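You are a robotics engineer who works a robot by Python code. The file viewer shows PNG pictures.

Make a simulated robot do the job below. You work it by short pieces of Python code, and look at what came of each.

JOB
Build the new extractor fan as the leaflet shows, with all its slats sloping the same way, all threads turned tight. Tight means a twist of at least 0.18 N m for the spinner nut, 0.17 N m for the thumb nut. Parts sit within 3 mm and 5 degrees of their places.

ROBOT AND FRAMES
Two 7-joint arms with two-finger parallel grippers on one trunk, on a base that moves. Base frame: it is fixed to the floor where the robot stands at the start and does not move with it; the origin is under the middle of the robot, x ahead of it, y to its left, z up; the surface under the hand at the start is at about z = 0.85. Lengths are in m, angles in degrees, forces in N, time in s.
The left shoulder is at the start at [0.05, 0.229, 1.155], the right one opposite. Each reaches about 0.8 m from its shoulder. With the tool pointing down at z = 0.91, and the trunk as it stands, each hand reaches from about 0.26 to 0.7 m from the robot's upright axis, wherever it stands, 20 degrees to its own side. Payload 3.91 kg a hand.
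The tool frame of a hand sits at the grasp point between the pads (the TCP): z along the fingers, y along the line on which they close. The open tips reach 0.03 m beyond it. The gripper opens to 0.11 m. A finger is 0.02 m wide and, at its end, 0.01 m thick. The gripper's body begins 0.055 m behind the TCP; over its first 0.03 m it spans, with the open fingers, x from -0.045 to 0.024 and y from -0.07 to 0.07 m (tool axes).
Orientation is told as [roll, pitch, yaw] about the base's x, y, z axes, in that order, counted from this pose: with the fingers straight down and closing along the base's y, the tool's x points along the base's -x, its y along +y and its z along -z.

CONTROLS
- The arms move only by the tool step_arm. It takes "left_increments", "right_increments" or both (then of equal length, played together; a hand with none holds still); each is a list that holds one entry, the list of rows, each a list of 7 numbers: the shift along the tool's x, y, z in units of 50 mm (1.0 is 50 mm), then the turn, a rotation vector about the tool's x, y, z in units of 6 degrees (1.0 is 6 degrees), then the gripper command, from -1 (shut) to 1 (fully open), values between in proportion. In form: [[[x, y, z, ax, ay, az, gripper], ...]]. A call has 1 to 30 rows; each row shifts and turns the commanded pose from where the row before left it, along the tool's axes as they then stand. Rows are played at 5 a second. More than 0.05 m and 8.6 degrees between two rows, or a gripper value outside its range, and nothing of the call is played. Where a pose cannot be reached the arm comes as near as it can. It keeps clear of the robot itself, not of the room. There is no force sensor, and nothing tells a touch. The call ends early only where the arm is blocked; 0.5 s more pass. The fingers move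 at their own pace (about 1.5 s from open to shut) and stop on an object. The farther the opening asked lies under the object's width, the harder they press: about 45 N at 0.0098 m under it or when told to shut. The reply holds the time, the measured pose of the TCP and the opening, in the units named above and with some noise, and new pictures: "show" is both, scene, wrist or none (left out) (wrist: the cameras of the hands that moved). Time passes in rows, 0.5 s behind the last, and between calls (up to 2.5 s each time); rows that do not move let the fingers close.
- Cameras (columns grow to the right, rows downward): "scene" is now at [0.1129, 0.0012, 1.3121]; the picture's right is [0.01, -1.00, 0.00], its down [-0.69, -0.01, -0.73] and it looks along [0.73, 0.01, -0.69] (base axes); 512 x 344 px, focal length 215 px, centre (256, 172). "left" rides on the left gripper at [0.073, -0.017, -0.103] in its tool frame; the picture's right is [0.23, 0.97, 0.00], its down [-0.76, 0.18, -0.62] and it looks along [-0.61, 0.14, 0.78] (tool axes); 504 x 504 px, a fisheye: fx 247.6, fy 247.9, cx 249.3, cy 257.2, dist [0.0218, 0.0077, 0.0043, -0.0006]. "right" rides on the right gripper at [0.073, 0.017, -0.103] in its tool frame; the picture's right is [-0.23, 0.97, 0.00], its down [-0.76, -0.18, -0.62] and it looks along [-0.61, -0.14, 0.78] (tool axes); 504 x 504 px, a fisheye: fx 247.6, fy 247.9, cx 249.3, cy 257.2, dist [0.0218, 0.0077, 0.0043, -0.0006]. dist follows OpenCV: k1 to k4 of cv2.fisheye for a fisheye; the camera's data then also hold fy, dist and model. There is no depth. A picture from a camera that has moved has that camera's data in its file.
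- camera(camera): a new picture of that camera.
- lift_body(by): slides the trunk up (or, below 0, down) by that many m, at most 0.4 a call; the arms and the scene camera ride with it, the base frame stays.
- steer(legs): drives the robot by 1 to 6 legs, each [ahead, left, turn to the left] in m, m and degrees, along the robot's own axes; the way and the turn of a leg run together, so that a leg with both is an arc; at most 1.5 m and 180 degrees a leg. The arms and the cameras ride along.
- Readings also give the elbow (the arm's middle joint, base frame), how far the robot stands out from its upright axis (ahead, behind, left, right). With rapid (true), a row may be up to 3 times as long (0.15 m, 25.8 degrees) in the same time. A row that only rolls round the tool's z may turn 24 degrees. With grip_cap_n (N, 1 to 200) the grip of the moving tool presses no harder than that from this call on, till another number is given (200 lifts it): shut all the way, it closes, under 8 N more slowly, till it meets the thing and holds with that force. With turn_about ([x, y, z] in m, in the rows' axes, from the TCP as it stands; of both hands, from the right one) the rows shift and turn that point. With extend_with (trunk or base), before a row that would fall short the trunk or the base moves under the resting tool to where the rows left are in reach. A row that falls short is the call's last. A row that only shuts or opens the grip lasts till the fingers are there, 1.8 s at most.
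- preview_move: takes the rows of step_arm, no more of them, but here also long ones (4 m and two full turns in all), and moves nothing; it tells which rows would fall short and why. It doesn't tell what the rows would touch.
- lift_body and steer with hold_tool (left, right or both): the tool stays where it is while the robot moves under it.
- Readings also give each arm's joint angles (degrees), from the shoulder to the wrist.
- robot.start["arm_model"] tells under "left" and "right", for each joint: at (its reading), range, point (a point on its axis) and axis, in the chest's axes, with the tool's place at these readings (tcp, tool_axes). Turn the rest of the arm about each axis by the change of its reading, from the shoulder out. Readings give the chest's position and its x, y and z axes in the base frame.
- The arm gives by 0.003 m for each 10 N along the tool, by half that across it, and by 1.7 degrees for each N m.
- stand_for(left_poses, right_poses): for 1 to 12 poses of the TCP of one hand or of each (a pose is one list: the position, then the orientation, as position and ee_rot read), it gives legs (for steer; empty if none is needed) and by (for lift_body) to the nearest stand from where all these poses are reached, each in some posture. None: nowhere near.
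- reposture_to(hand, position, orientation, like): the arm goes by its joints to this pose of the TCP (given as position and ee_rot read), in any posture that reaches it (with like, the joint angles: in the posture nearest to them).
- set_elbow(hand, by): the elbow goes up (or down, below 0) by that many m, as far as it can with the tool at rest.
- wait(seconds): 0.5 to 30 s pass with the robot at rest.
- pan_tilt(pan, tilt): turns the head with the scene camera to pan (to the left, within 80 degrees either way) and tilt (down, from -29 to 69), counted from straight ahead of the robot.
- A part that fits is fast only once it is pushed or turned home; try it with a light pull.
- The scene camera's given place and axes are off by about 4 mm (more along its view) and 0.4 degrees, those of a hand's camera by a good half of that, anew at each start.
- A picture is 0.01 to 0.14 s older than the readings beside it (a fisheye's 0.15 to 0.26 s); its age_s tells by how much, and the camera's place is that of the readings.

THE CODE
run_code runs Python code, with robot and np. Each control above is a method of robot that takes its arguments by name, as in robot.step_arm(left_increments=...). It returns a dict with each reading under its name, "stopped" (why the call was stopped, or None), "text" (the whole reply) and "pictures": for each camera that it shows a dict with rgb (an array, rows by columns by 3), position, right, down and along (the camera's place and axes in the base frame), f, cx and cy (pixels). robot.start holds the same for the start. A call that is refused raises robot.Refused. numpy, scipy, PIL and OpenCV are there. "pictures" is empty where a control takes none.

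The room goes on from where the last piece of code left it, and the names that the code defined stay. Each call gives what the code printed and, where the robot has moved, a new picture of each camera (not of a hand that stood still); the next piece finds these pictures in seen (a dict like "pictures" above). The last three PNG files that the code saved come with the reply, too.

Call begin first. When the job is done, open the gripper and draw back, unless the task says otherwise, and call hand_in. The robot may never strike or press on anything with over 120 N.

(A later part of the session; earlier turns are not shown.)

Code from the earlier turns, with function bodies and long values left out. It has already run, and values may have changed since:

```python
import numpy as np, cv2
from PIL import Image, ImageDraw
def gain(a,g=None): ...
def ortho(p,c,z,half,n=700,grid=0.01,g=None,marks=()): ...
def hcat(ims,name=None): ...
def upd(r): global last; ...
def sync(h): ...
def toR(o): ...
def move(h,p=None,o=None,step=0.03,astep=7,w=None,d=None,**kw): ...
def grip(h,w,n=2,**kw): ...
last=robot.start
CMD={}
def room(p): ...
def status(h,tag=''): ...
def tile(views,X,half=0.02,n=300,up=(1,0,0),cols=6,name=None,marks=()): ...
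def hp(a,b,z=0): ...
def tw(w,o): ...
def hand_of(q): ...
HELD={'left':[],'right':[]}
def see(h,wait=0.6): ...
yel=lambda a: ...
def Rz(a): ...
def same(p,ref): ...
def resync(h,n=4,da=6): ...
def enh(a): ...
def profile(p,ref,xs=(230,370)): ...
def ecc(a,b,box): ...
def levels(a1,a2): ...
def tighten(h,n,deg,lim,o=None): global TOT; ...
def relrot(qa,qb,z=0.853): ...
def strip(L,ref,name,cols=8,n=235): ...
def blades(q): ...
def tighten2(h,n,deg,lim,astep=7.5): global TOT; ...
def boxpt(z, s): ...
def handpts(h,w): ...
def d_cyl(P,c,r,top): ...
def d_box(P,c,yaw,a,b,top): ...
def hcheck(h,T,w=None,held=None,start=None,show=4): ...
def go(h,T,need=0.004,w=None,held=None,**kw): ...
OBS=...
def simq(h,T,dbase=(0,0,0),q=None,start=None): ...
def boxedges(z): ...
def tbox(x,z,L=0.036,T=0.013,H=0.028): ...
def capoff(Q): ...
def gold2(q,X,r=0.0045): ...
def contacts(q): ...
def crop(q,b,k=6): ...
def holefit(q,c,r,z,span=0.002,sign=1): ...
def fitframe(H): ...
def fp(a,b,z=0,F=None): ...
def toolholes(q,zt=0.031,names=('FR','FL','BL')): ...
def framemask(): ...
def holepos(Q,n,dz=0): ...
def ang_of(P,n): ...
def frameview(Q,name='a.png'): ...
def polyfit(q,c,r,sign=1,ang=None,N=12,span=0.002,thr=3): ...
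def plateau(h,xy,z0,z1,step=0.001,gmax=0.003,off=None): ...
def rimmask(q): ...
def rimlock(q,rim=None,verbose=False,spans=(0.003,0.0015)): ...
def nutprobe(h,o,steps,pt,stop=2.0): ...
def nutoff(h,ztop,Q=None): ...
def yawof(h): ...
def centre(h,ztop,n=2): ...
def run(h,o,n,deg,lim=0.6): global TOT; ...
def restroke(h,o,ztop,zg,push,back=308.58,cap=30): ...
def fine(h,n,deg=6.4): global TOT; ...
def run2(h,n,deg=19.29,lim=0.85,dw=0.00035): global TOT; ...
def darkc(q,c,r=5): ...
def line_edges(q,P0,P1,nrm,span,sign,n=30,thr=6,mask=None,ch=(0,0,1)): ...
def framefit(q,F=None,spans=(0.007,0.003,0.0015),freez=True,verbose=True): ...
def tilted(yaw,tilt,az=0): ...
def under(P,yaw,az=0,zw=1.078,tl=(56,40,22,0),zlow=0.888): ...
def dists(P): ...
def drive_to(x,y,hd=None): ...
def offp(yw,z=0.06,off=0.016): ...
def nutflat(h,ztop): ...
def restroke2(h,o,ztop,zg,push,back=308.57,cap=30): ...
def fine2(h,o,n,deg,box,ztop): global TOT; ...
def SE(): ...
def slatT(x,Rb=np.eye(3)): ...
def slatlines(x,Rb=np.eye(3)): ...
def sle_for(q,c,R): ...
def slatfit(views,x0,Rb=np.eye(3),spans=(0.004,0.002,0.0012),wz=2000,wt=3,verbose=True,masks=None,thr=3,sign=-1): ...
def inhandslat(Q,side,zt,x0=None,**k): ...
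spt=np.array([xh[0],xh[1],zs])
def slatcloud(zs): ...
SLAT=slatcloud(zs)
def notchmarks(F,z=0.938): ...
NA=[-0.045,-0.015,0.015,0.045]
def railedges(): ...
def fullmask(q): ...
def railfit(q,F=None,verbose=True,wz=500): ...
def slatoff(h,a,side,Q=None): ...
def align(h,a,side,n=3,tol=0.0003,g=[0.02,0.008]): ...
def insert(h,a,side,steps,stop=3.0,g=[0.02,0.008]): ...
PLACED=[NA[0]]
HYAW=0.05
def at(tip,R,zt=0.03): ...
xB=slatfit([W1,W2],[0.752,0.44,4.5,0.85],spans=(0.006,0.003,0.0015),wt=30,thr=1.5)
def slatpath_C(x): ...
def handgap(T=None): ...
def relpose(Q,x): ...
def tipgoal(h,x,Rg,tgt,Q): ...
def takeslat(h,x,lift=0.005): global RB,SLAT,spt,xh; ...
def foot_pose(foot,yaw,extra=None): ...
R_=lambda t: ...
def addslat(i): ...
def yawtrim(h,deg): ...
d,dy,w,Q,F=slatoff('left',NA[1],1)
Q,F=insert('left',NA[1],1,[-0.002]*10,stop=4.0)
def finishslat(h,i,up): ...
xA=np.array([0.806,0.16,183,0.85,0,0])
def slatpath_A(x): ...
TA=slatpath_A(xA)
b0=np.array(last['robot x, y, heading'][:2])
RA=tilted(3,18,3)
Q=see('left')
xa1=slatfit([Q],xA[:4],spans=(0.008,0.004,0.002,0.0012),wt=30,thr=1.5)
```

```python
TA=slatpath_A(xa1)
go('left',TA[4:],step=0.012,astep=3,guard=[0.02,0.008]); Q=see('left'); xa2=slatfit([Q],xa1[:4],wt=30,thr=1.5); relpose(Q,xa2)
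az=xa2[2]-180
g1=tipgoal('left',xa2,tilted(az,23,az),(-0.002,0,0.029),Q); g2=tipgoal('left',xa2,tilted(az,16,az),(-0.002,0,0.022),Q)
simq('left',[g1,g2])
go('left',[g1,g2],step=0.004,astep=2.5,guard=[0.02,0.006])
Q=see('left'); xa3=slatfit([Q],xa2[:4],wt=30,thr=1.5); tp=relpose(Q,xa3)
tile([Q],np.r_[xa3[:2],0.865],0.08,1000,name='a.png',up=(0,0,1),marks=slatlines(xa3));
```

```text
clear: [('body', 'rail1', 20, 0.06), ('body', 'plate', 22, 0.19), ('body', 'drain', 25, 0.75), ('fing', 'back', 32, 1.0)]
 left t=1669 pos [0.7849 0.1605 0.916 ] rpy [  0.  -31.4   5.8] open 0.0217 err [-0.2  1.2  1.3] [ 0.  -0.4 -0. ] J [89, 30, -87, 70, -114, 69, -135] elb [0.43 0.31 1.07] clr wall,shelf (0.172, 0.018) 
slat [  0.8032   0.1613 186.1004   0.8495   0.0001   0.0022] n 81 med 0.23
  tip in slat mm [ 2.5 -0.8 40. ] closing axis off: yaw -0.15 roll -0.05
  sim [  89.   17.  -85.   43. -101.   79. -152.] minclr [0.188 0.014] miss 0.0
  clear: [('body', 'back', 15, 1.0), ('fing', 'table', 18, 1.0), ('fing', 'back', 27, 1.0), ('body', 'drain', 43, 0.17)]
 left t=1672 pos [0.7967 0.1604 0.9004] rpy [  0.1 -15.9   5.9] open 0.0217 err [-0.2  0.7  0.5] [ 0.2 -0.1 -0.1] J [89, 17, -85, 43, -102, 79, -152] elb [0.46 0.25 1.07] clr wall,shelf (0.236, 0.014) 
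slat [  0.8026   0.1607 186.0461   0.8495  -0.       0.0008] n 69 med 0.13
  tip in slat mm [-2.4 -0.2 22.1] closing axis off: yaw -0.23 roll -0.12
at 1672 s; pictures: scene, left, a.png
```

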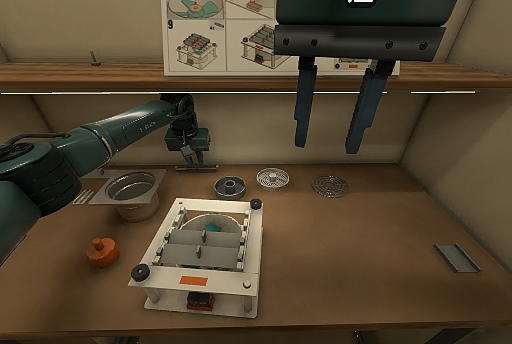

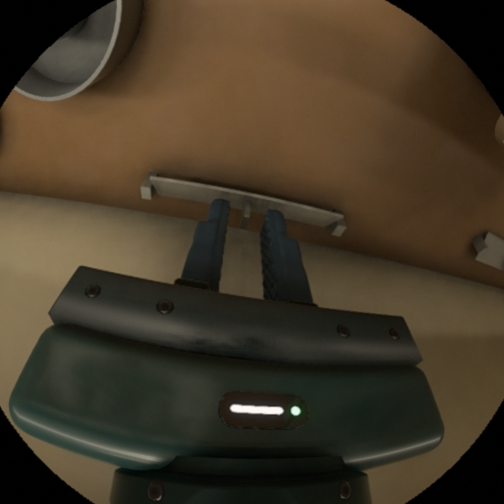

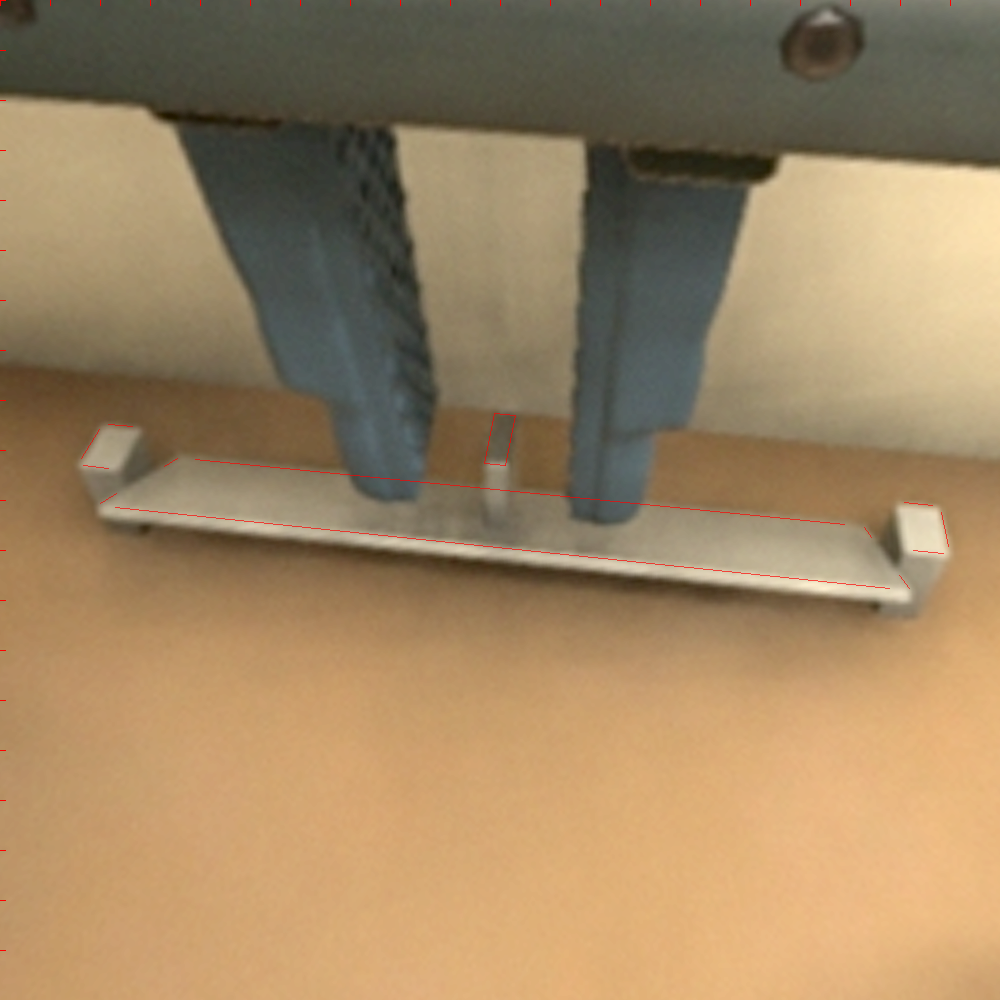

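```python
move('left',d=(-0.0004,0,-0.0012),quiet=True,guard=[0.02,0.006])
Qa,Qb=takeslat('left',xa3); HELD['left']=[SLAT]
az=xa3[2]-180; R_=lambda t: tilted(az,t,az)
TO=[(at((0.80,0.16,0.881),R_(23)),R_(23)),(at((0.79,0.157,0.892),R_(32)),R_(32)),(at((0.765,0.135,0.913),R_(41)),R_(41)),(at((0.745,0.112,0.925),R_(44)),R_(44)),(at((0.715,0.105,0.94),R_(44)),R_(44)),(at((0.685,0.105,0.965),R_(43)),R_(43)),(at((0.635,0.11,0.99),R_(37)),R_(37)),(at((0.56,0.13,1.005),R_(22)),R_(22)),(at((0.50,0.16,1.01),R_(8)),R_(8))]
hcheck('left',TO,held=SLAT,w=0.003,show=7); simq('left',TO)
TP=[foot_pose((0.48,0.20,0.99),120+0,extra=None),foot_pose((0.47,0.20,0.985),60),foot_pose((0.47,0.20,0.975),HYAW)]
for mid in (+1,-1):
    TP=[foot_pose((0.47,0.20,0.985),186+mid*60),foot_pose((0.46,0.20,0.98),186+mid*120),foot_pose((0.46,0.20,0.968),HYAW),foot_pose(hp(NA[2]-0.01,0.145,0.956),HYAW),foot_pose(hp(NA[2],0.135,0.952),HYAW),foot_pose(hp(NA[2],0,0.952),HYAW)]
    print(mid); hcheck('left',TP,held=SLAT,w=0.003,show=6,start=TO[-1]); simq('left',TO+TP)
```

```text
slat [  0.8031   0.1623 185.878    0.8495  -0.0001   0.0012] n 72 med 0.12
  tip in slat mm [-1.5 -0.  21.1] closing axis off: yaw 0.00 roll -0.10
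opening 0.0028
slat [ 0.0068 -0.0001  0.1989  0.0502 -0.2574  0.956 ] n 72 med 0.08
slat [ 0.0068  0.      0.1176  0.0501 -0.2194  0.8655] n 72 med 0.08
xh [ 0.0072 -0.      0.      0.0499  0.      0.    ]
  clear: [('held', 'table', 5, 0.02), ('held', 'drain', 19, 0.48), ('held', 'bell', 20, 0.29), ('body', 'back', 21, 0.02), ('body', 'rail1', 21, 0.31), ('body', 'plate', 22, 0.27), ('fing', 'table', 24, 0.02)]
  sim [ 104.   54.  -75.  119.  -77.  106. -111.] minclr [0.068 0.012] miss 0.0
1
  clear: [('held', 's1', 8, 1.0), ('body', 'shelf', 9, 0.76), ('held', 'f1', 11, 1.0), ('held', 'rail-1', 14, 1.0), ('held', 'rail1', 14, 0.8), ('fing', 'f1', 23, 1.0)]
  sim [112.  27. -97.  96. -56.  98.  65.] minclr [0.058 0.012] miss 0.0
-1
  clear: [('held', 's1', 8, 1.0), ('body', 'shelf', 9, 0.77), ('held', 'f1', 11, 1.0), ('held', 'rail-1', 13, 1.0), ('held', 'rail1', 13, 0.81), ('fing', 'f1', 23, 1.0)]
  sim [ -66.  -23. -147.    2. -164. -115.  172.] minclr [ 0.018 -0.037] miss 0.8081
at 1676 s; pictures: scene, left
```

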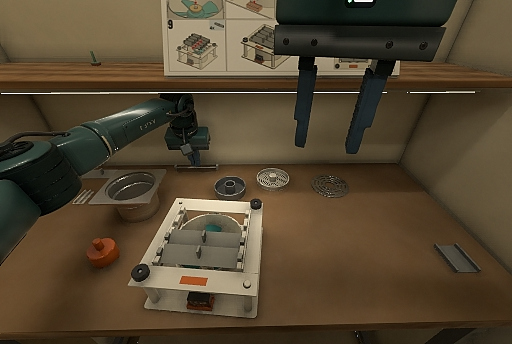

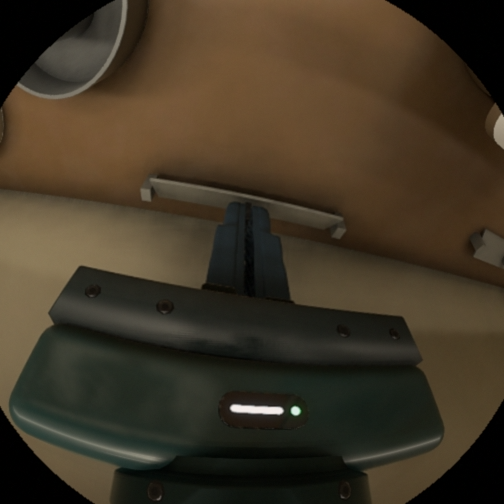

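```python
go('left',TO[:5],held=SLAT,wreal=0.003,step=0.01,astep=3,guard=[0.02,0.006],need=0.003)
go('left',TO[5:],held=SLAT,wreal=0.003,step=0.015,astep=4,guard=[0.02,0.008])
TP=[foot_pose((0.47,0.20,0.985),246),foot_pose((0.46,0.20,0.98),306),foot_pose((0.46,0.20,0.965),HYAW),foot_pose(hp(-0.015,0.16,0.949),HYAW),foot_pose(hp(NA[2],0.155,0.948),HYAW),foot_pose(hp(NA[2],0,0.948),HYAW)]
hcheck('left',TP,held=SLAT,w=0.003,show=6); print(handgap(TP))
go('left',TP[:4],held=SLAT,wreal=0.003,step=0.02,astep=6,guard=[0.02,0.012])
Q=see('left'); F=railfit(Q); p,R=hand_of(Q); print('foot',p+R@spt,'cmd',CMD['left'][0]+CMD['left'][1]@spt); crop(Q,(130,150,360,260),4).save('a.png')
```

```text
clear: [('held', 'table', 5, 0.05), ('held', 'bell', 20, 0.68), ('body', 'back', 21, 0.05), ('body', 'rail1', 21, 0.73)]
 left t=1680 pos [0.6942 0.1041 0.9632] rpy [  0.  -43.8   6.1] open 0.0028 err [-0.1  1.3  1.6] [-0.   0.2  0.1] J [93, 38, -89, 104, -128, 77, -108] elb [0.41 0.35 1.09] clr wall,shelf (0.133, 0.042) 
  clear: [('held', 'drain', 19, 0.1), ('body', 'shelf', 26, 0.23), ('body', 'rail1', 35, 0.03), ('body', 'plate', 42, 0.03)]
 left t=1684 pos [0.4947 0.1602 1.0404] rpy [ 0.  -7.9  6. ] open 0.0028 err [-1.1  0.6  0.7] [-0.   0.1 -0. ] J [104, 54, -74, 119, -77, 106, -111] elb [0.33 0.41 1.13] clr wall,shelf (0.068, 0.133) 
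  clear: [('held', 's1', 5, 1.0), ('held', 'rail-1', 10, 1.0), ('held', 'rail1', 10, 0.8), ('held', 'f1', 11, 1.0), ('body', 'shelf', 17, 0.76), ('held', 'plate', 19, 0.77)]
0.071
  clear: [('held', 'plate', 20, 1.0), ('held', 'rail1', 23, 1.0), ('body', 'shelf', 23, 1.0), ('held', 's1', 24, 1.0)]
 left t=1692 pos [0.4871 0.1981 0.9991] rpy [  -0.1  -15.8 -179.8] open 0.0028 err [-0.1  2.6  0.1] [ 0.2 -0.   0.1] J [131, 50, -122, 107, -55, 96, 44] elb [0.31 0.39 1.2 ] clr wall,shelf (0.079, 0.05) 
  rails [0.496  0.0353 0.1783 0.9295] n 41 46 med 0.33
foot [0.4802 0.1977 0.9493] cmd [0.4805 0.1955 0.949 ]
at 1692 s; pictures: scene, left, a.png
```

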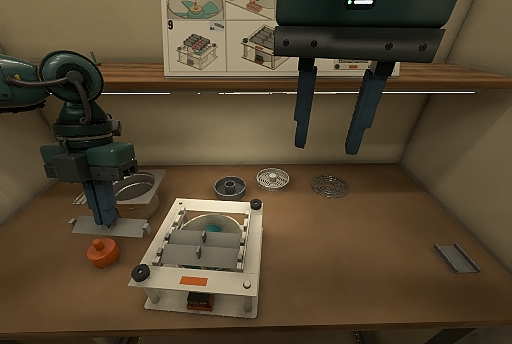

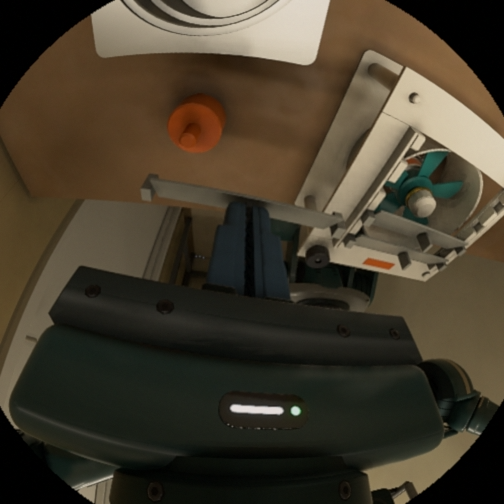

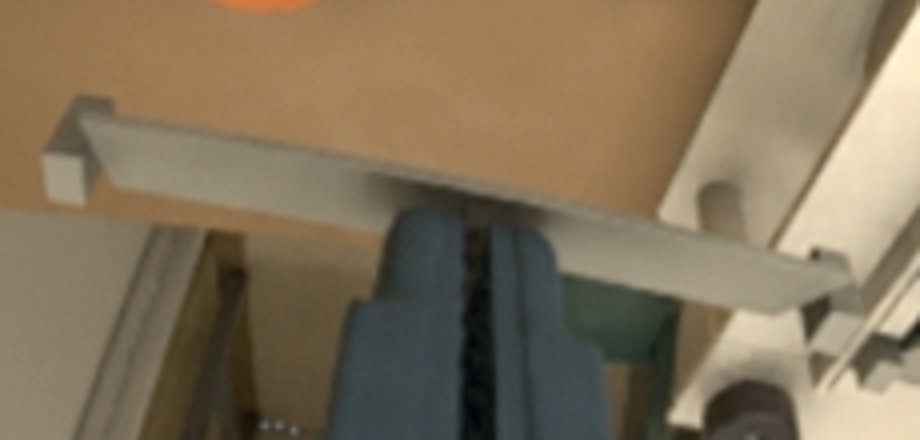

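```python
TP=[foot_pose(hp(NA[2]+0.002,0.153,0.948),HYAW),foot_pose(hp(NA[2]+0.002,-0.002,0.948),HYAW)]
simq('left',TP)
go('left',TP,held=SLAT,wreal=0.003,step=0.012,guard=[0.02,0.012])
def fine_align(h,a,n=3):
    for i in range(n):
        d,dy,w,Q,F=slatoff(h,a,1)
        if np.abs(d[:2]).max()<0.0003 and abs(dy)<0.22: break
        if np.abs(d[:2]).max()>=0.0002: move(h,d=np.r_[-d[:2]*0.85,0],quiet=True,guard=[0.02,0.008])
        if abs(dy)>=0.22: yawtrim(h,-0.6*dy)
    return d,dy,w,Q,F
fine_align('left',NA[2],2)
move('left',d=(0,0,-0.007),step=0.004,quiet=True)
d,dy,w,Q,F=fine_align('left',NA[2],4)
hcat([ortho(Q,F[:2],F[3]+0.0097,0.1,1100,grid=0,marks=[fp(a+s*0.0057,b,0,F)[:2] for a in NA for s in (-1,1) for b in (-0.0617,0.0617)])],'a.png')
```

```text
sim [ 124.   23. -114.   96.  -46.   87.   57.] minclr [0.089 0.02 ] miss 0.0
  clear: [('held', 's1', 7, 1.0), ('held', 'rail-1', 10, 0.96), ('held', 'rail1', 10, 0.28), ('held', 'f1', 13, 1.0)]
 left t=1696 pos [0.52   0.0363 0.9998] rpy [  -0.1  -15.6 -179.7] open 0.0028 err [0.6 2.7 1.8] [ 0.2 -0.2  0.2] J [123, 24, -113, 96, -47, 88, 58] elb [0.4  0.28 1.23] clr wall,shelf (0.199, 0.032) 
  rails [0.4956 0.0359 0.1141 0.9281] n 30 60 med 0.20
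  foot-notch mm [ 2.9   0.18 20.26] dyaw 0.09 up [-0.17 -0.18] give [0.7 2.5 0.4] cmd z 0.9980
  rails [0.4958 0.0352 0.1234 0.9282] n 35 61 med 0.21
  foot-notch mm [ 0.29  0.17 20.13] dyaw 0.11 up [-0.16 -0.18] give [0.7 1.9 0.4] cmd z 0.9980
  rails [0.4954 0.0352 0.1605 0.9285] n 29 61 med 0.21
  foot-notch mm [ 0.34  0.16 13.38] dyaw 0.07 up [-0.12 -0.2 ] give [0.5 1.9 0.9] cmd z 0.9910
  rails [0.4954 0.0352 0.1496 0.9284] n 29 61 med 0.22
  foot-notch mm [ 0.4   0.16 13.56] dyaw 0.09 up [-0.12 -0.19] give [0.8 2.1 1. ] cmd z 0.9910
  rails [0.4955 0.0352 0.1547 0.9284] n 29 61 med 0.21
  foot-notch mm [ 0.34  0.13 13.51] dyaw 0.08 up [-0.12 -0.19] give [1.2 2.2 1. ] cmd z 0.9910
  rails [0.4952 0.0356 0.1124 0.9291] n 30 62 med 0.20
  foot-notch mm [-0.59  0.09 13.51] dyaw 0.10 up [-0.11 -0.18] give [0.3 2.6 1.6] cmd z 0.9910
at 1702 s; pictures: scene, left, a.png
```

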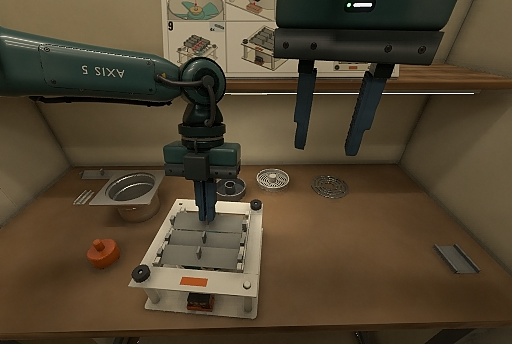

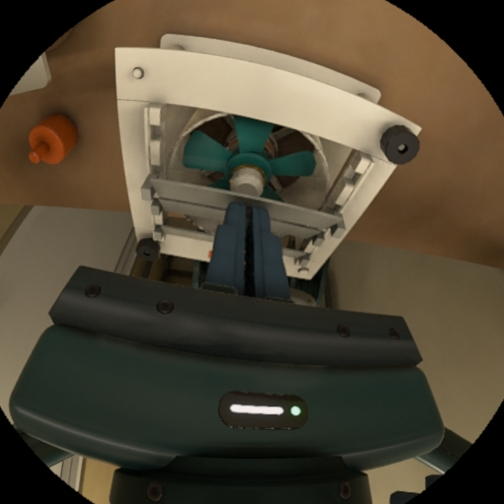

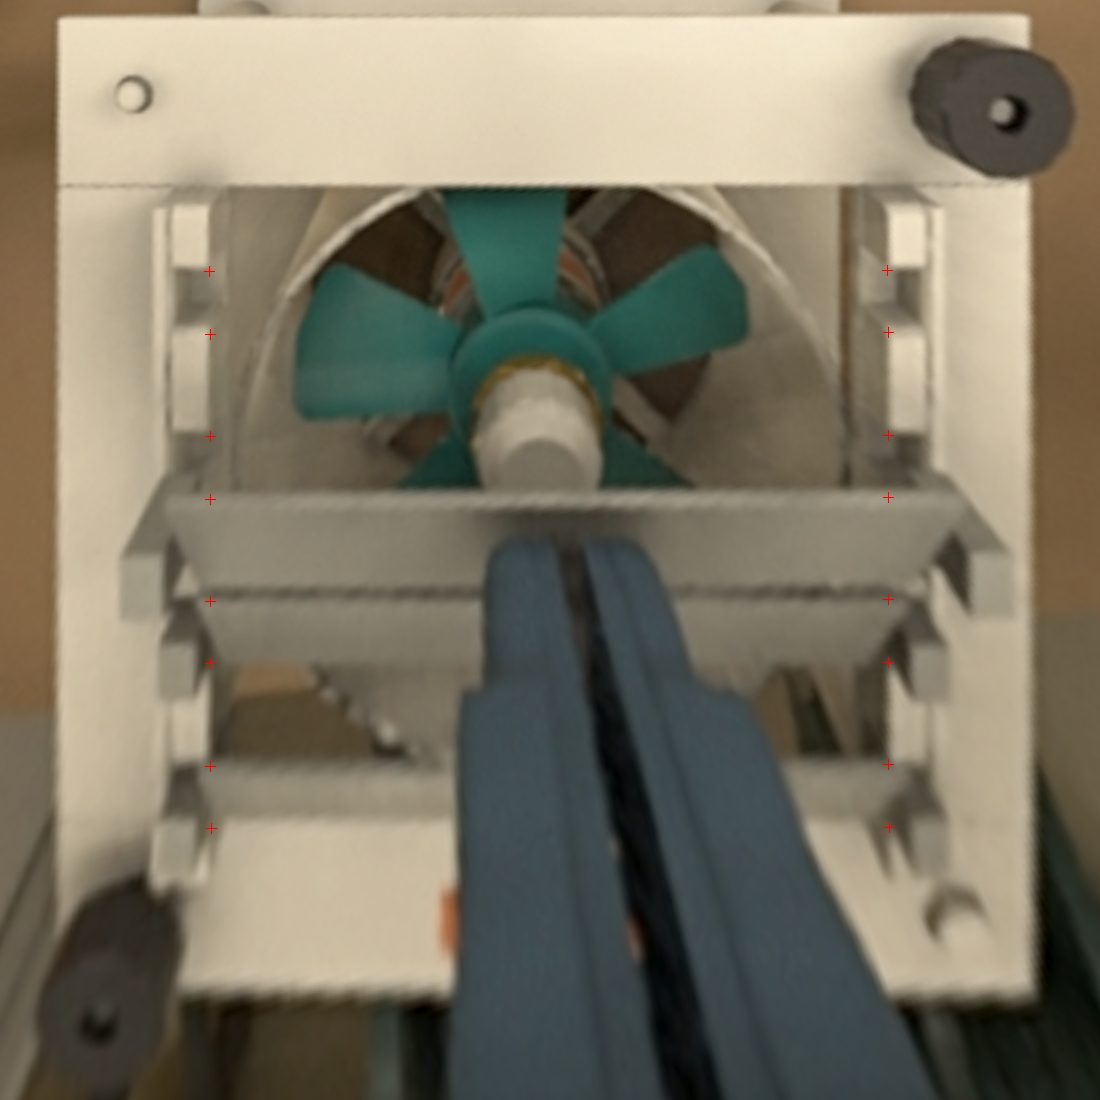

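```python
move('left',d=(0.0002,0,-0.002),quiet=True); d,dy,w,Q,F=slatoff('left',NA[2],1)
if abs(d[0]-0.0002)<0.0004 and abs(d[1])<0.0005:
    Q,F=insert('left',NA[2],1,[-0.002]*10,stop=4.0)
tile([Q],fp(NA[2],0,0.94,F),0.085,1200,name='a.png',up=(0,0,1));
```

```text
rails [0.4955 0.0353 0.1642 0.9287] n 28 64 med 0.21
  foot-notch mm [ 0.36  0.17 11.36] dyaw 0.09 up [-0.17 -0.21] give [0.7 2.4 1.1] cmd z 0.9890
  rails [0.4955 0.0353 0.169  0.9286] n 28 64 med 0.21
  foot-notch mm [ 0.37  0.15 11.53] dyaw 0.08 up [-0.18 -0.21] give [0.8 2.4 1.1] cmd z 0.9890
  rails [0.4941 0.0362 0.1788 0.928 ] n 28 63 med 0.14
  foot-notch mm [0.38 0.2  9.36] dyaw 0.06 up [-0.16 -0.16] give [-0.6  3.4  0.4] cmd z 0.9870
   lag -0.2
  rails [0.4953 0.0355 0.1626 0.928 ] n 27 63 med 0.21
  foot-notch mm [0.35 0.13 7.32] dyaw 0.07 up [-0.1  -0.21] give [0.6 2.6 0.3] cmd z 0.9850
   lag -0.2
  rails [0.4953 0.0354 0.1776 0.9283] n 26 63 med 0.20
  foot-notch mm [0.39 0.14 5.31] dyaw 0.05 up [-0.18 -0.2 ] give [0.6 2.5 0.6] cmd z 0.9830
   lag -0.2
  rails [0.4948 0.0346 0.0774 0.9284] n 26 63 med 0.20
  foot-notch mm [ 0.5  -0.21  3.32] dyaw 0.08 up [-0.09 -0.37] give [0.3 1.2 0.8] cmd z 0.9810
   lag -0.2
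  rails [0.4947 0.0344 0.1259 0.9288] n 26 63 med 0.20
  foot-notch mm [ 0.51 -0.09  1.52] dyaw 0.02 up [-0.16 -0.27] give [0.2 1.3 1.3] cmd z 0.9790
   lag -0.0
  rails [0.4957 0.0344 0.0987 0.9284] n 25 63 med 0.20
  foot-notch mm [ 0.85  0.46 -0.94] dyaw 0.06 up [-0.13 -0.16] give [1.4 1.9 0.5] cmd z 0.9770
   lag -0.5
  rails [0.4954 0.0343 0.0918 0.9283] n 25 63 med 0.19
  foot-notch mm [ 0.86  0.46 -0.89] dyaw 0.06 up [-0.2  -0.14] give [1.1 1.8 2.5] cmd z 0.9750
   lag 1.6
  rails [0.4954 0.0343 0.0776 0.9284] n 25 63 med 0.18
  foot-notch mm [ 0.9   0.43 -0.91] dyaw 0.07 up [-0.21 -0.13] give [1.1 1.8 4.5] cmd z 0.9730
   lag 3.6
  rails [0.4954 0.0344 0.0566 0.9284] n 25 63 med 0.19
  foot-notch mm [ 0.93  0.41 -0.94] dyaw 0.03 up [-0.13 -0.14] give [1.2 1.8 6.5] cmd z 0.9710
   lag 5.5
at 1714 s; pictures: scene, left, a.png
```

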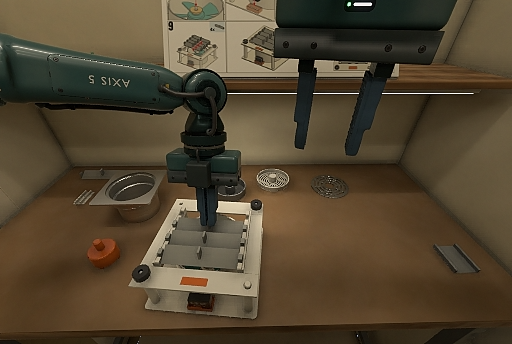

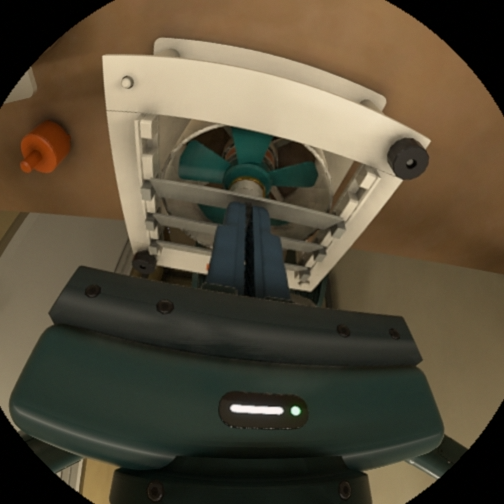

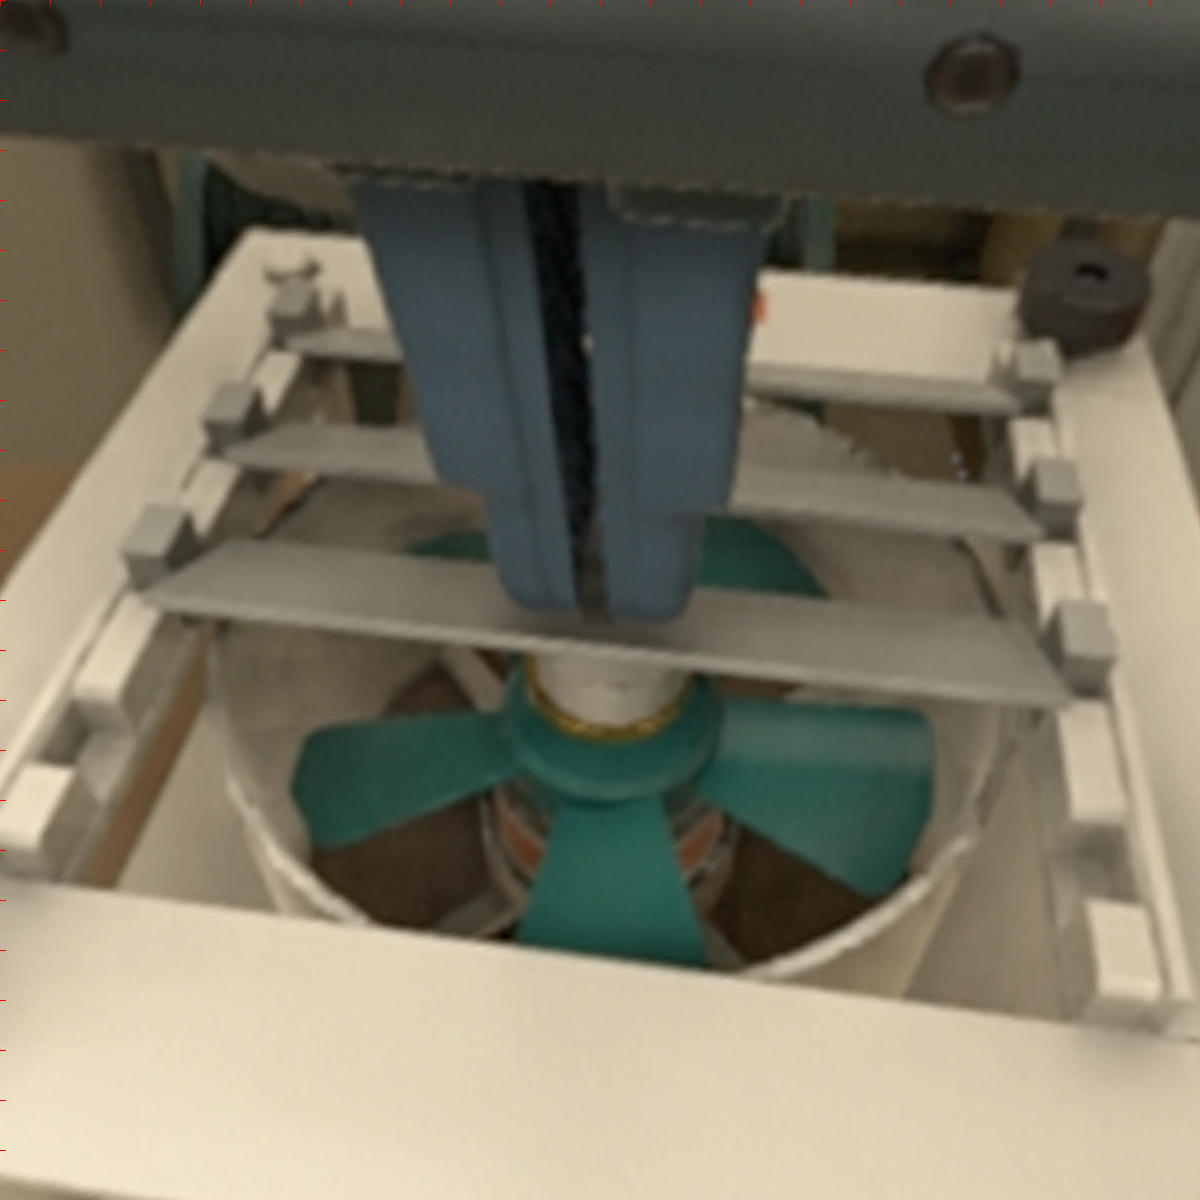

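```python
finishslat('left',2,0.0058)
go('left',[((0.49,0.07,1.01),tilted(175,8,180)),((0.49,0.13,1.035),(0,0,110))],w=0.022,guard=[0.02,0.012])
upd(robot.set_elbow(hand='left',by=-0.05)); sync('left')
drive_to(0.10,-0.085)
OBS.pop('slatB',None)
def wr(w,R): return tw(w,R),R
def slatpath_B(x):
    az=x[2]; R=lambda t: tilted(az+180,t,az)
    return [((0.51,0.20,1.03),(0,0,100)),((0.515,0.34,1.005),tilted(100,6,97)),wr((0.535,0.415,1.165),toR((0,0,105))),wr((0.538,0.425,1.15),tilted(140,5,az)),wr((0.54,0.425,1.145),R(12)),wr((0.535,0.425,1.11),R(28)),wr((0.555,0.425,1.08),R(38)),(at((x[0]-0.03,x[1]-0.003,0.90),R(36)),R(36)),(at((x[0],x[1],0.889),R(31)),R(31))]
TB=slatpath_B(xB); RBg=tilted(xB[2]+180,24,xB[2])
hcheck('left',TB+[(at((xB[0],xB[1],0.868),RBg),RBg)],w=0.022,show=7); simq('left',TB+[(at((xB[0],xB[1],0.868),RBg),RBg)])
```

```text
rails [0.4943 0.0347 0.1555 0.9282] n 25 63 med 0.20
  foot-notch mm [ 0.87  0.48 -0.93] dyaw 0.03 up [-0.1  -0.09] give [0.1 2.3 0.5] cmd z 0.9768
  rails [0.4942 0.0348 0.1859 0.9284] n 25 63 med 0.19
  foot-notch mm [ 0.85  0.52 -0.88] dyaw 0.01 up [-0.12 -0.1 ] give [ 0.   2.4 -1.3] cmd z 0.9788
  rails [0.4945 0.0348 0.1986 0.9283] n 25 63 med 0.20
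  foot-notch mm [ 0.88  0.49 -0.98] dyaw -0.01 up [-0.09 -0.1 ] give [0.3 2.3 3.5] cmd z 0.9738
  clear: [('fing', 'f2', 11, 0.04), ('body', 'shelf', 15, 0.07), ('fing', 'f1', 17, 0.07), ('fing', 's2', 20, 0.04)]
 left t=1723 pos [0.4902 0.1325 1.0365] rpy [ -0.1  -0.1 110.1] open 0.0216 err [0.2 2.5 1.5] [ 0.1 -0.1  0.1] J [127, 48, -104, 115, -62, 93, -9] elb [0.33 0.38 1.2 ] clr wall,shelf (0.09, 0.117) 
leg [-0.027 -0.003  0.   ]
 left t=1725 pos [0.4626 0.1264 1.0364] rpy [ -0.1  -0.1 110.2] open 0.0216 err [0. 0. 0.] [0. 0. 0.] J [113, 49, -87, 115, -68, 102, -5] elb [0.32 0.38 1.16] clr wall,shelf (0.09, 0.141) 
 right t=1725 pos [ 0.4322 -0.1305  1.1673] rpy [  0.3   0.  -10.1] open 0.0397 err [0. 0. 0.] [0. 0. 0.] J [130, 27, -83, 99, -49, 106, -84] elb [ 0.4  -0.41  1.26] clr wall,shelf (0.074, 0.233) 
base [0.1032, -0.0813, 4.2] chest [0.1034, -0.0845, 1.0726] [0.435, 0.295, 0.509, 0.41] {} None
  clear: [('fing', 'table', 14, 1.0), ('body', 'shelf', 15, 0.73), ('body', 'back', 29, 1.0), ('fing', 'stand', 36, 0.86), ('body', 'drain', 36, 1.0), ('body', 'lwall', 38, 0.61), ('fing', 'drain', 52, 0.28)]
  sim [ 90.  41. -91.  34. -86.  65.  -7.] minclr [0.024 0.017] miss 0.0
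at 1725 s; pictures: scene, right, left
```

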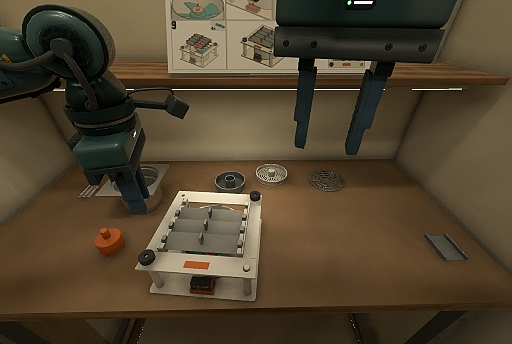

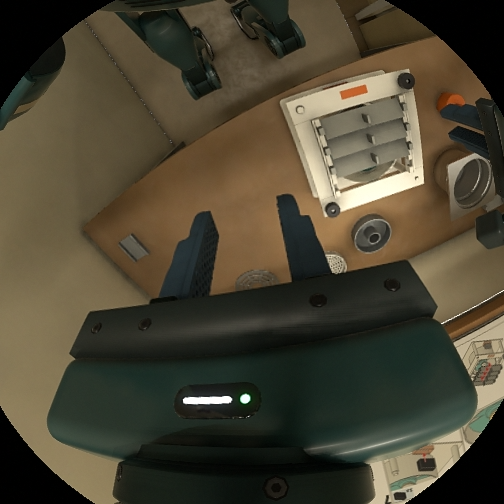

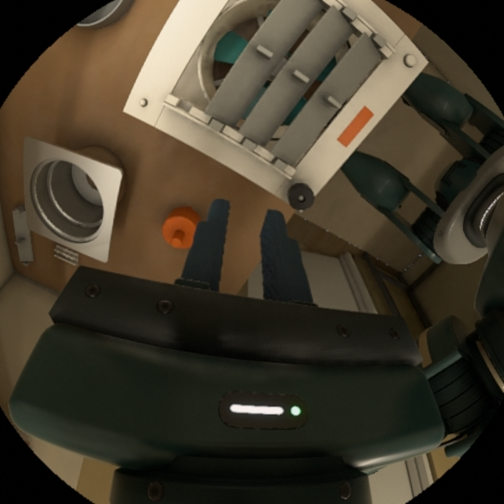

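```python
def slatpath_B(x):
    az=x[2]; R=lambda t: tilted(az+180,t,az)
    return [((0.51,0.20,1.03),(0,0,100)),((0.52,0.34,1.0),tilted(100,6,97)),wr((0.54,0.415,1.16),toR((0,0,105))),wr((0.542,0.425,1.142),tilted(140,5,az)),wr((0.542,0.425,1.135),R(12)),wr((0.54,0.425,1.10),R(28)),wr((0.556,0.425,1.074),R(38)),(at((x[0]-0.03,x[1]-0.003,0.897),R(36)),R(36)),(at((x[0],x[1],0.889),R(31)),R(31))]
TB=slatpath_B(xB); hcheck('left',TB,w=0.022,show=5)
go('left',TB[:3],step=0.02,guard=[0.02,0.01])
go('left',TB[3:7],step=0.015,astep=6,guard=[0.02,0.008]); Q=see('left')
xb1=slatfit([Q],xB[:4],wt=30,thr=1.5)
Image.fromarray(gain(Q['rgb'])).resize((1008,1008),Image.BICUBIC).save('a.png')
```

```text
clear: [('body', 'shelf', 22, 0.47), ('fing', 'stand', 30, 0.89), ('fing', 'table', 34, 1.0), ('body', 'drain', 38, 1.0), ('body', 'lwall', 39, 0.63)]
  clear: [('body', 'shelf', 22, 0.65), ('fing', 'drain', 47, 0.68), ('fing', 's0', 60, 0.03), ('fing', 's1', 61, 0.03)]
 left t=1729 pos [0.5413 0.418  0.9703] rpy [ -0.2   0.  104.9] open 0.0216 err [1.3 3.  0.3] [ 0.1 -0.2 -0.1] J [102, 68, -90, 80, -88, 101, -67] elb [0.25 0.44 1.1 ] clr wall,shelf (0.03, 0.028) 
  clear: [('body', 'shelf', 22, 0.05), ('fing', 'stand', 30, 0.98), ('body', 'lwall', 39, 0.41), ('body', 'drain', 44, 1.0)]
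 left t=1734 pos [0.6747 0.435  0.9238] rpy [  -0.4   37.8 -175.2] open 0.0216 err [ 2.2  0.  -0.5] [0.3 0.2 0.1] J [90, 66, -90, 76, -98, 53, 13] elb [0.26 0.44 1.08] clr wall,shelf (0.033, 0.045) 
slat [ 0.7496  0.4379  5.3071  0.8495 -0.0002 -0.    ] n 82 med 0.18
at 1734 s; pictures: scene, left, a.png
```

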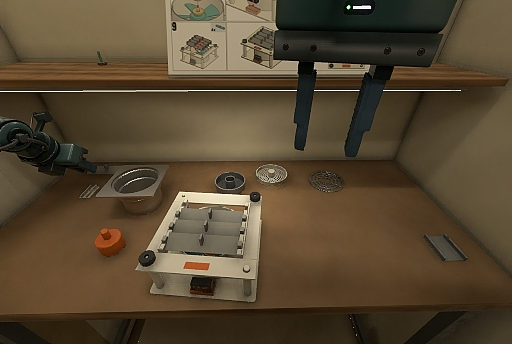

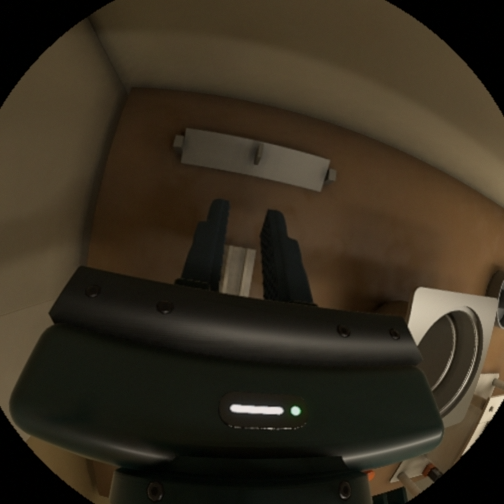

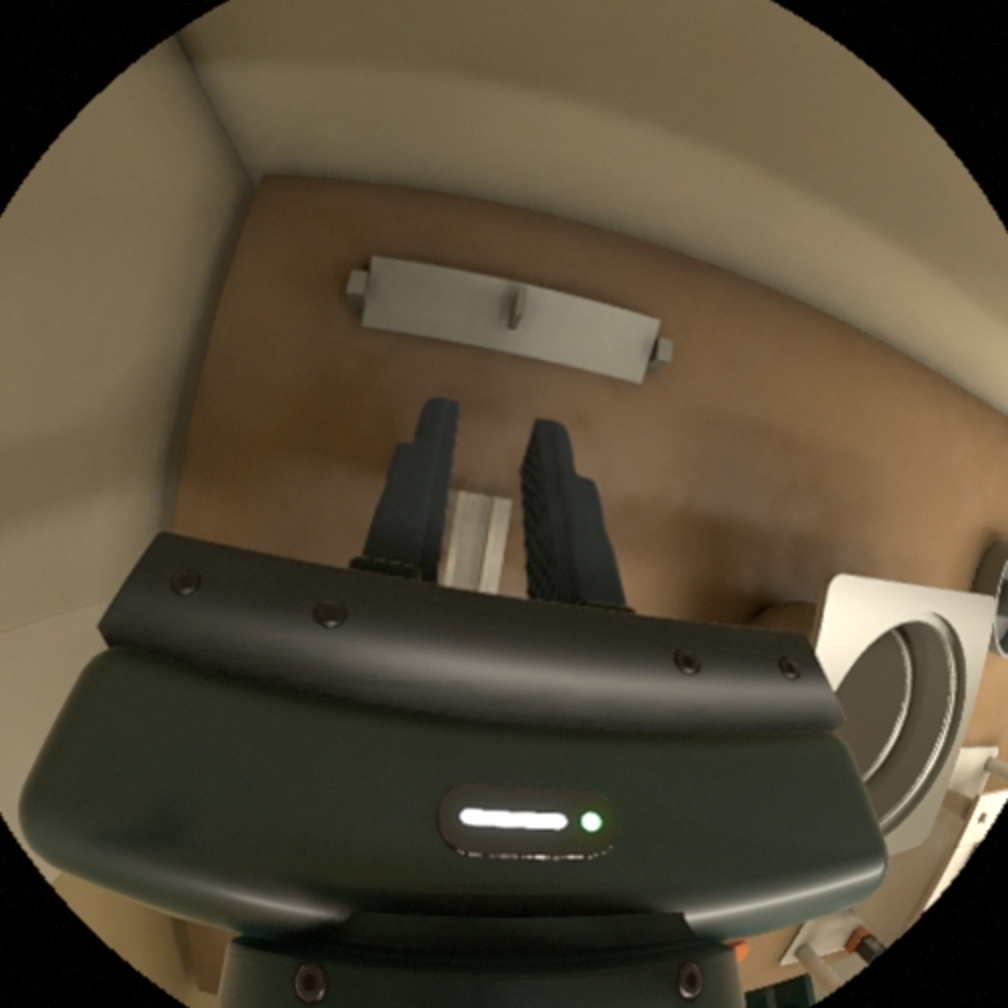

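```python
TB=slatpath_B(xb1)
go('left',TB[7:],step=0.012,astep=3,guard=[0.02,0.008]); Q=see('left'); xb2=slatfit([Q],xb1[:4],wt=30,thr=1.5); relpose(Q,xb2)
az=xb2[2]
g1=tipgoal('left',xb2,tilted(az+180,27,az),(0,0,0.029),Q); g2=tipgoal('left',xb2,tilted(az+180,24,az),(0,0,0.0185),Q)
go('left',[g1,g2],step=0.004,astep=2.5,guard=[0.02,0.006])
Q=see('left'); xb3=slatfit([Q],xb2[:4],wt=30,thr=1.5); tp=relpose(Q,xb3)
tile([Q],np.r_[xb3[:2],0.865],0.08,1000,name='a.png',up=(1,0,0),marks=slatlines(xb3));
```

```text
clear: [('fing', 'table', 34, 1.0), ('fing', 'stand', 34, 0.11), ('body', 'drain', 37, 1.0), ('body', 'shelf', 43, 0.11)]
 left t=1736 pos [0.7356 0.4373 0.9144] rpy [  -0.3   30.8 -174.9] open 0.0216 err [ 1.4  0.8 -0.3] [ 0.2  0.2 -0.1] J [90, 48, -88, 47, -91, 61, 0] elb [0.34 0.38 1.07] clr wall,shelf (0.085, 0.017) 
slat [ 0.7496  0.4382  5.1805  0.8496 -0.      0.0002] n 54 med 0.10
  tip in slat mm [ 1.6  0.1 39.2] closing axis off: yaw 0.05 roll 0.15
  clear: [('fing', 'table', 14, 1.0), ('body', 'back', 31, 1.0), ('body', 'drain', 36, 1.0), ('body', 'shelf', 55, 0.25)]
 left t=1739 pos [0.7384 0.4371 0.8953] rpy [   0.1   24.4 -174.8] open 0.0216 err [ 2.6  0.5 -0.3] [ 0.1 -0.3 -0.1] J [89, 41, -88, 34, -89, 66, -6] elb [0.37 0.36 1.07] clr wall,shelf (0.084, 0.026) 
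slat [0.7502 0.4382 5.2128 0.8495 0.0001 0.0003] n 63 med 0.19
  tip in slat mm [ 0.2 -0.2 18.3] closing axis off: yaw 0.02 roll -0.18
at 1739 s; pictures: scene, left, a.png
```

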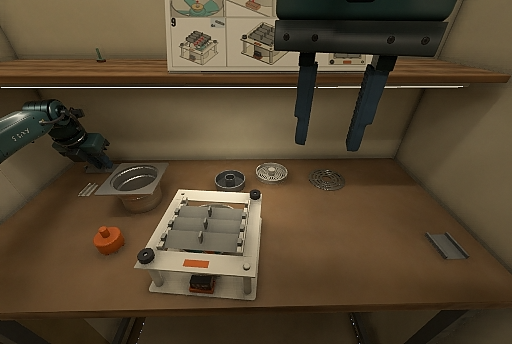

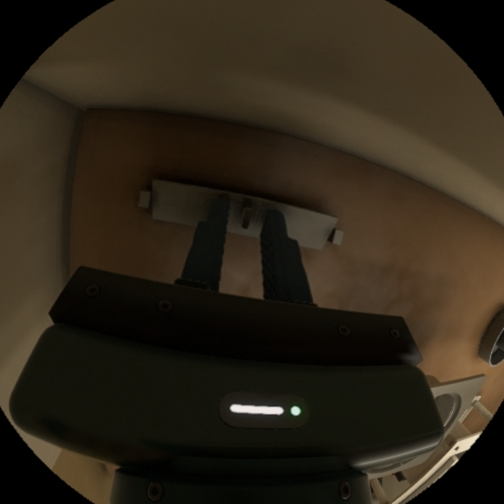

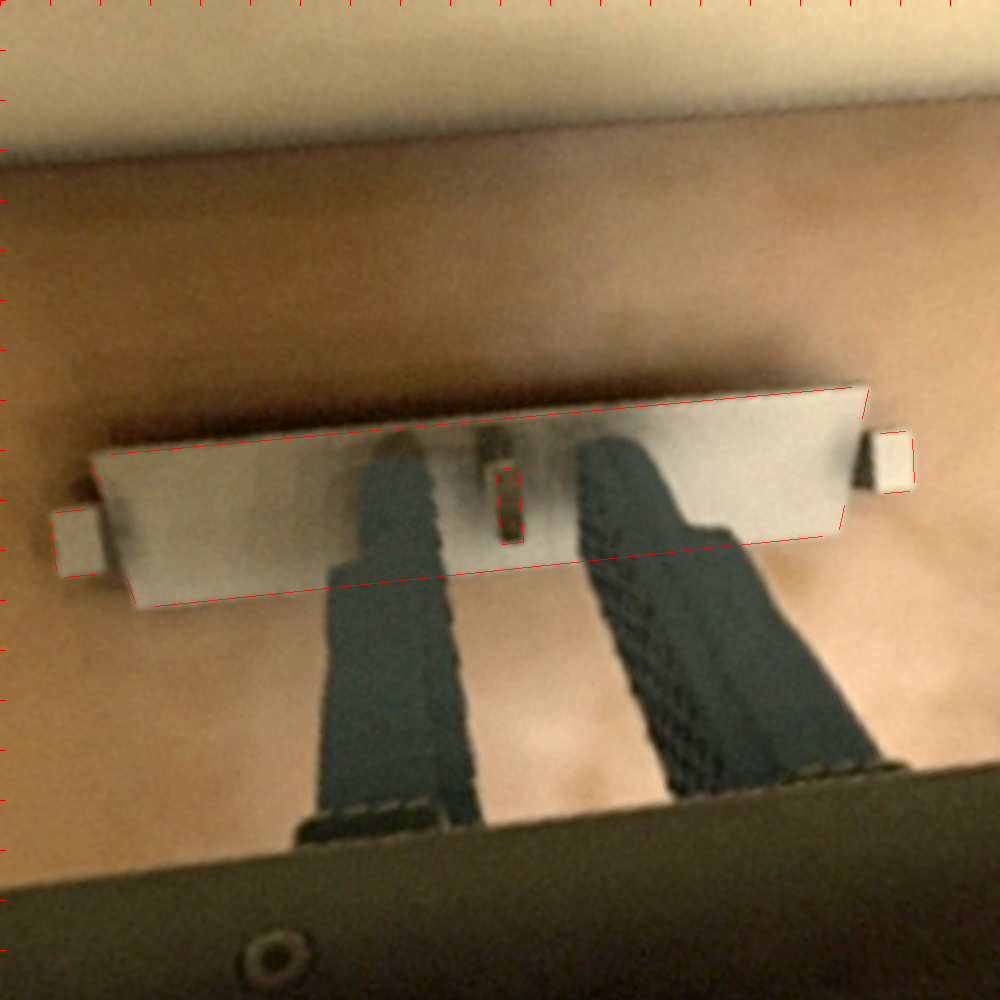

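```python
Qa,Qb=takeslat('left',xb3,lift=0.006); HELD['left']=[SLAT]
TB=slatpath_B(xb3); TO=TB[::-1]
hcheck('left',TO,held=SLAT,w=0.003,show=7); simq('left',TO)
TP=[foot_pose((0.535,0.17,0.985),-60),foot_pose((0.54,0.10,0.985),HYAW),foot_pose(hp(NA[3]+0.002,0,0.975),HYAW),foot_pose(hp(NA[3]+0.002,0,0.95),HYAW)]
hcheck('left',TP,held=SLAT,w=0.003,show=7,start=(np.array(TO[-1][0]),toR(TO[-1][1]))); simq('left',TO+TP); print(handgap(TO+TP))
```

```text
slat [ 0.7502  0.4388  5.1435  0.8497 -0.      0.0003] n 68 med 0.13
  tip in slat mm [ 0.1 -0.1 18.5] closing axis off: yaw 0.12 roll -0.19
opening 0.0024
slat [-0.0076 -0.0001  0.0003  0.0467  0.1136  0.4719] n 69 med 0.16
slat [-0.0076 -0.0001  0.0083  0.0466  0.1572  0.7289] n 68 med 0.10
xh [-0.0076 -0.0001  0.      0.0468  0.      0.    ]
  clear: [('held', 'table', 10, 0.01), ('held', 'stand', 17, 0.17), ('body', 'shelf', 22, 0.62), ('fing', 'table', 25, 0.01), ('held', 'drain', 29, 0.83), ('fing', 'stand', 30, 0.16), ('body', 'drain', 36, 0.01)]
  sim [108.  54. -85. 104. -75. 106. -32.] minclr [0.026 0.017] miss 0.0
  clear: [('held', 's2', 8, 1.0), ('held', 'rail-1', 11, 1.0), ('held', 'rail1', 11, 1.0), ('held', 'f2', 14, 1.0), ('held', 'BR', 18, 1.0), ('fing', 'f2', 19, 1.0), ('fing', 's2', 19, 1.0)]
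  sim [109.  35. -91. 117. -95.  87.  79.] minclr [0.026 0.017] miss 0.0
0.07
at 1743 s; pictures: scene, left
```

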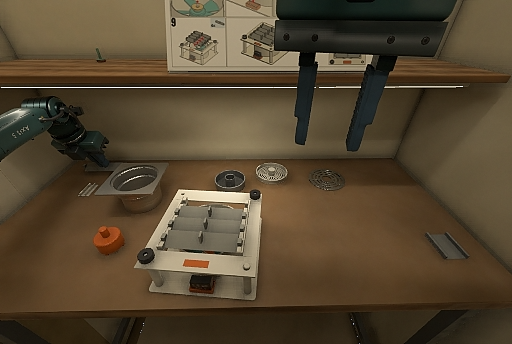

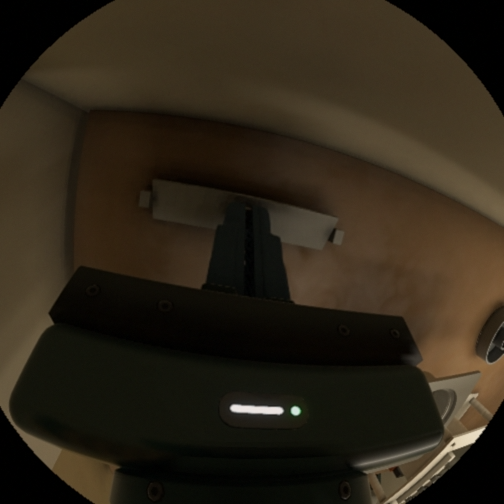

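```python
go('left',TO[:4],held=SLAT,wreal=0.003,step=0.012,astep=3,guard=[0.02,0.008],need=0.003)
go('left',TO[4:],held=SLAT,wreal=0.003,step=0.018,astep=6,guard=[0.02,0.01])
go('left',TP,held=SLAT,wreal=0.003,step=0.015,astep=6,guard=[0.02,0.012])
d,dy,w,Q,F=fine_align('left',NA[3],2)
hcat([ortho(Q,F[:2],F[3]+0.0097,0.1,1100,grid=0,marks=[fp(a+s*0.0057,b,0,F)[:2] for a in NA for s in (-1,1) for b in (-0.0617,0.0617)])],'a.png')
```

```text
clear: [('held', 'table', 10, 0.06), ('held', 'stand', 17, 0.78), ('fing', 'table', 25, 0.06), ('fing', 'stand', 30, 0.72)]
 left t=1746 pos [0.6298 0.435  0.9324] rpy [  -0.1   27.9 -175. ] open 0.0024 err [1.  1.9 0.2] [ 0.1  0.1 -0.2] J [92, 69, -88, 80, -96, 67, 12] elb [0.24 0.44 1.08] clr wall,shelf (0.026, 0.039) 
  clear: [('body', 'shelf', 22, 0.52), ('held', 'stand', 23, 0.02), ('held', 'drain', 29, 0.78), ('fing', 'stand', 37, 0.02)]
 left t=1752 pos [0.5113 0.2015 1.0311] rpy [  0.2   0.  100. ] open 0.0024 err [1.3 1.5 1.1] [-0.   0.2 -0. ] J [107, 54, -84, 104, -75, 106, -32] elb [0.31 0.4  1.13] clr wall,shelf (0.071, 0.089) 
  clear: [('held', 's2', 8, 1.0), ('held', 'rail-1', 11, 1.0), ('held', 'rail1', 11, 1.0), ('held', 'f2', 14, 1.0)]
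 left t=1757 pos [0.5321 0.0376 0.9965] rpy [   0.2   24.  -179.7] open 0.0024 err [1.5 2.1 0.6] [ 0.  -0.1  0.1] J [109, 35, -91, 117, -95, 86, 79] elb [0.38 0.33 1.15] clr wall,shelf (0.149, 0.144) 
  rails [0.4935 0.0351 0.0972 0.9286] n 0 40 med 0.09
  foot-notch mm [ 4.96  2.67 21.88] dyaw -0.02 up [-0.06  0.03] give [0.8 2.3 0.5] cmd z 0.9959
  rails [0.4947 0.0342 0.114  0.9283] n 0 39 med 0.09
  foot-notch mm [ 1.2   0.51 21.92] dyaw -0.05 up [-0.08  0.06] give [2.4 1.6 0.2] cmd z 0.9959
at 1759 s; pictures: scene, left, a.png
```

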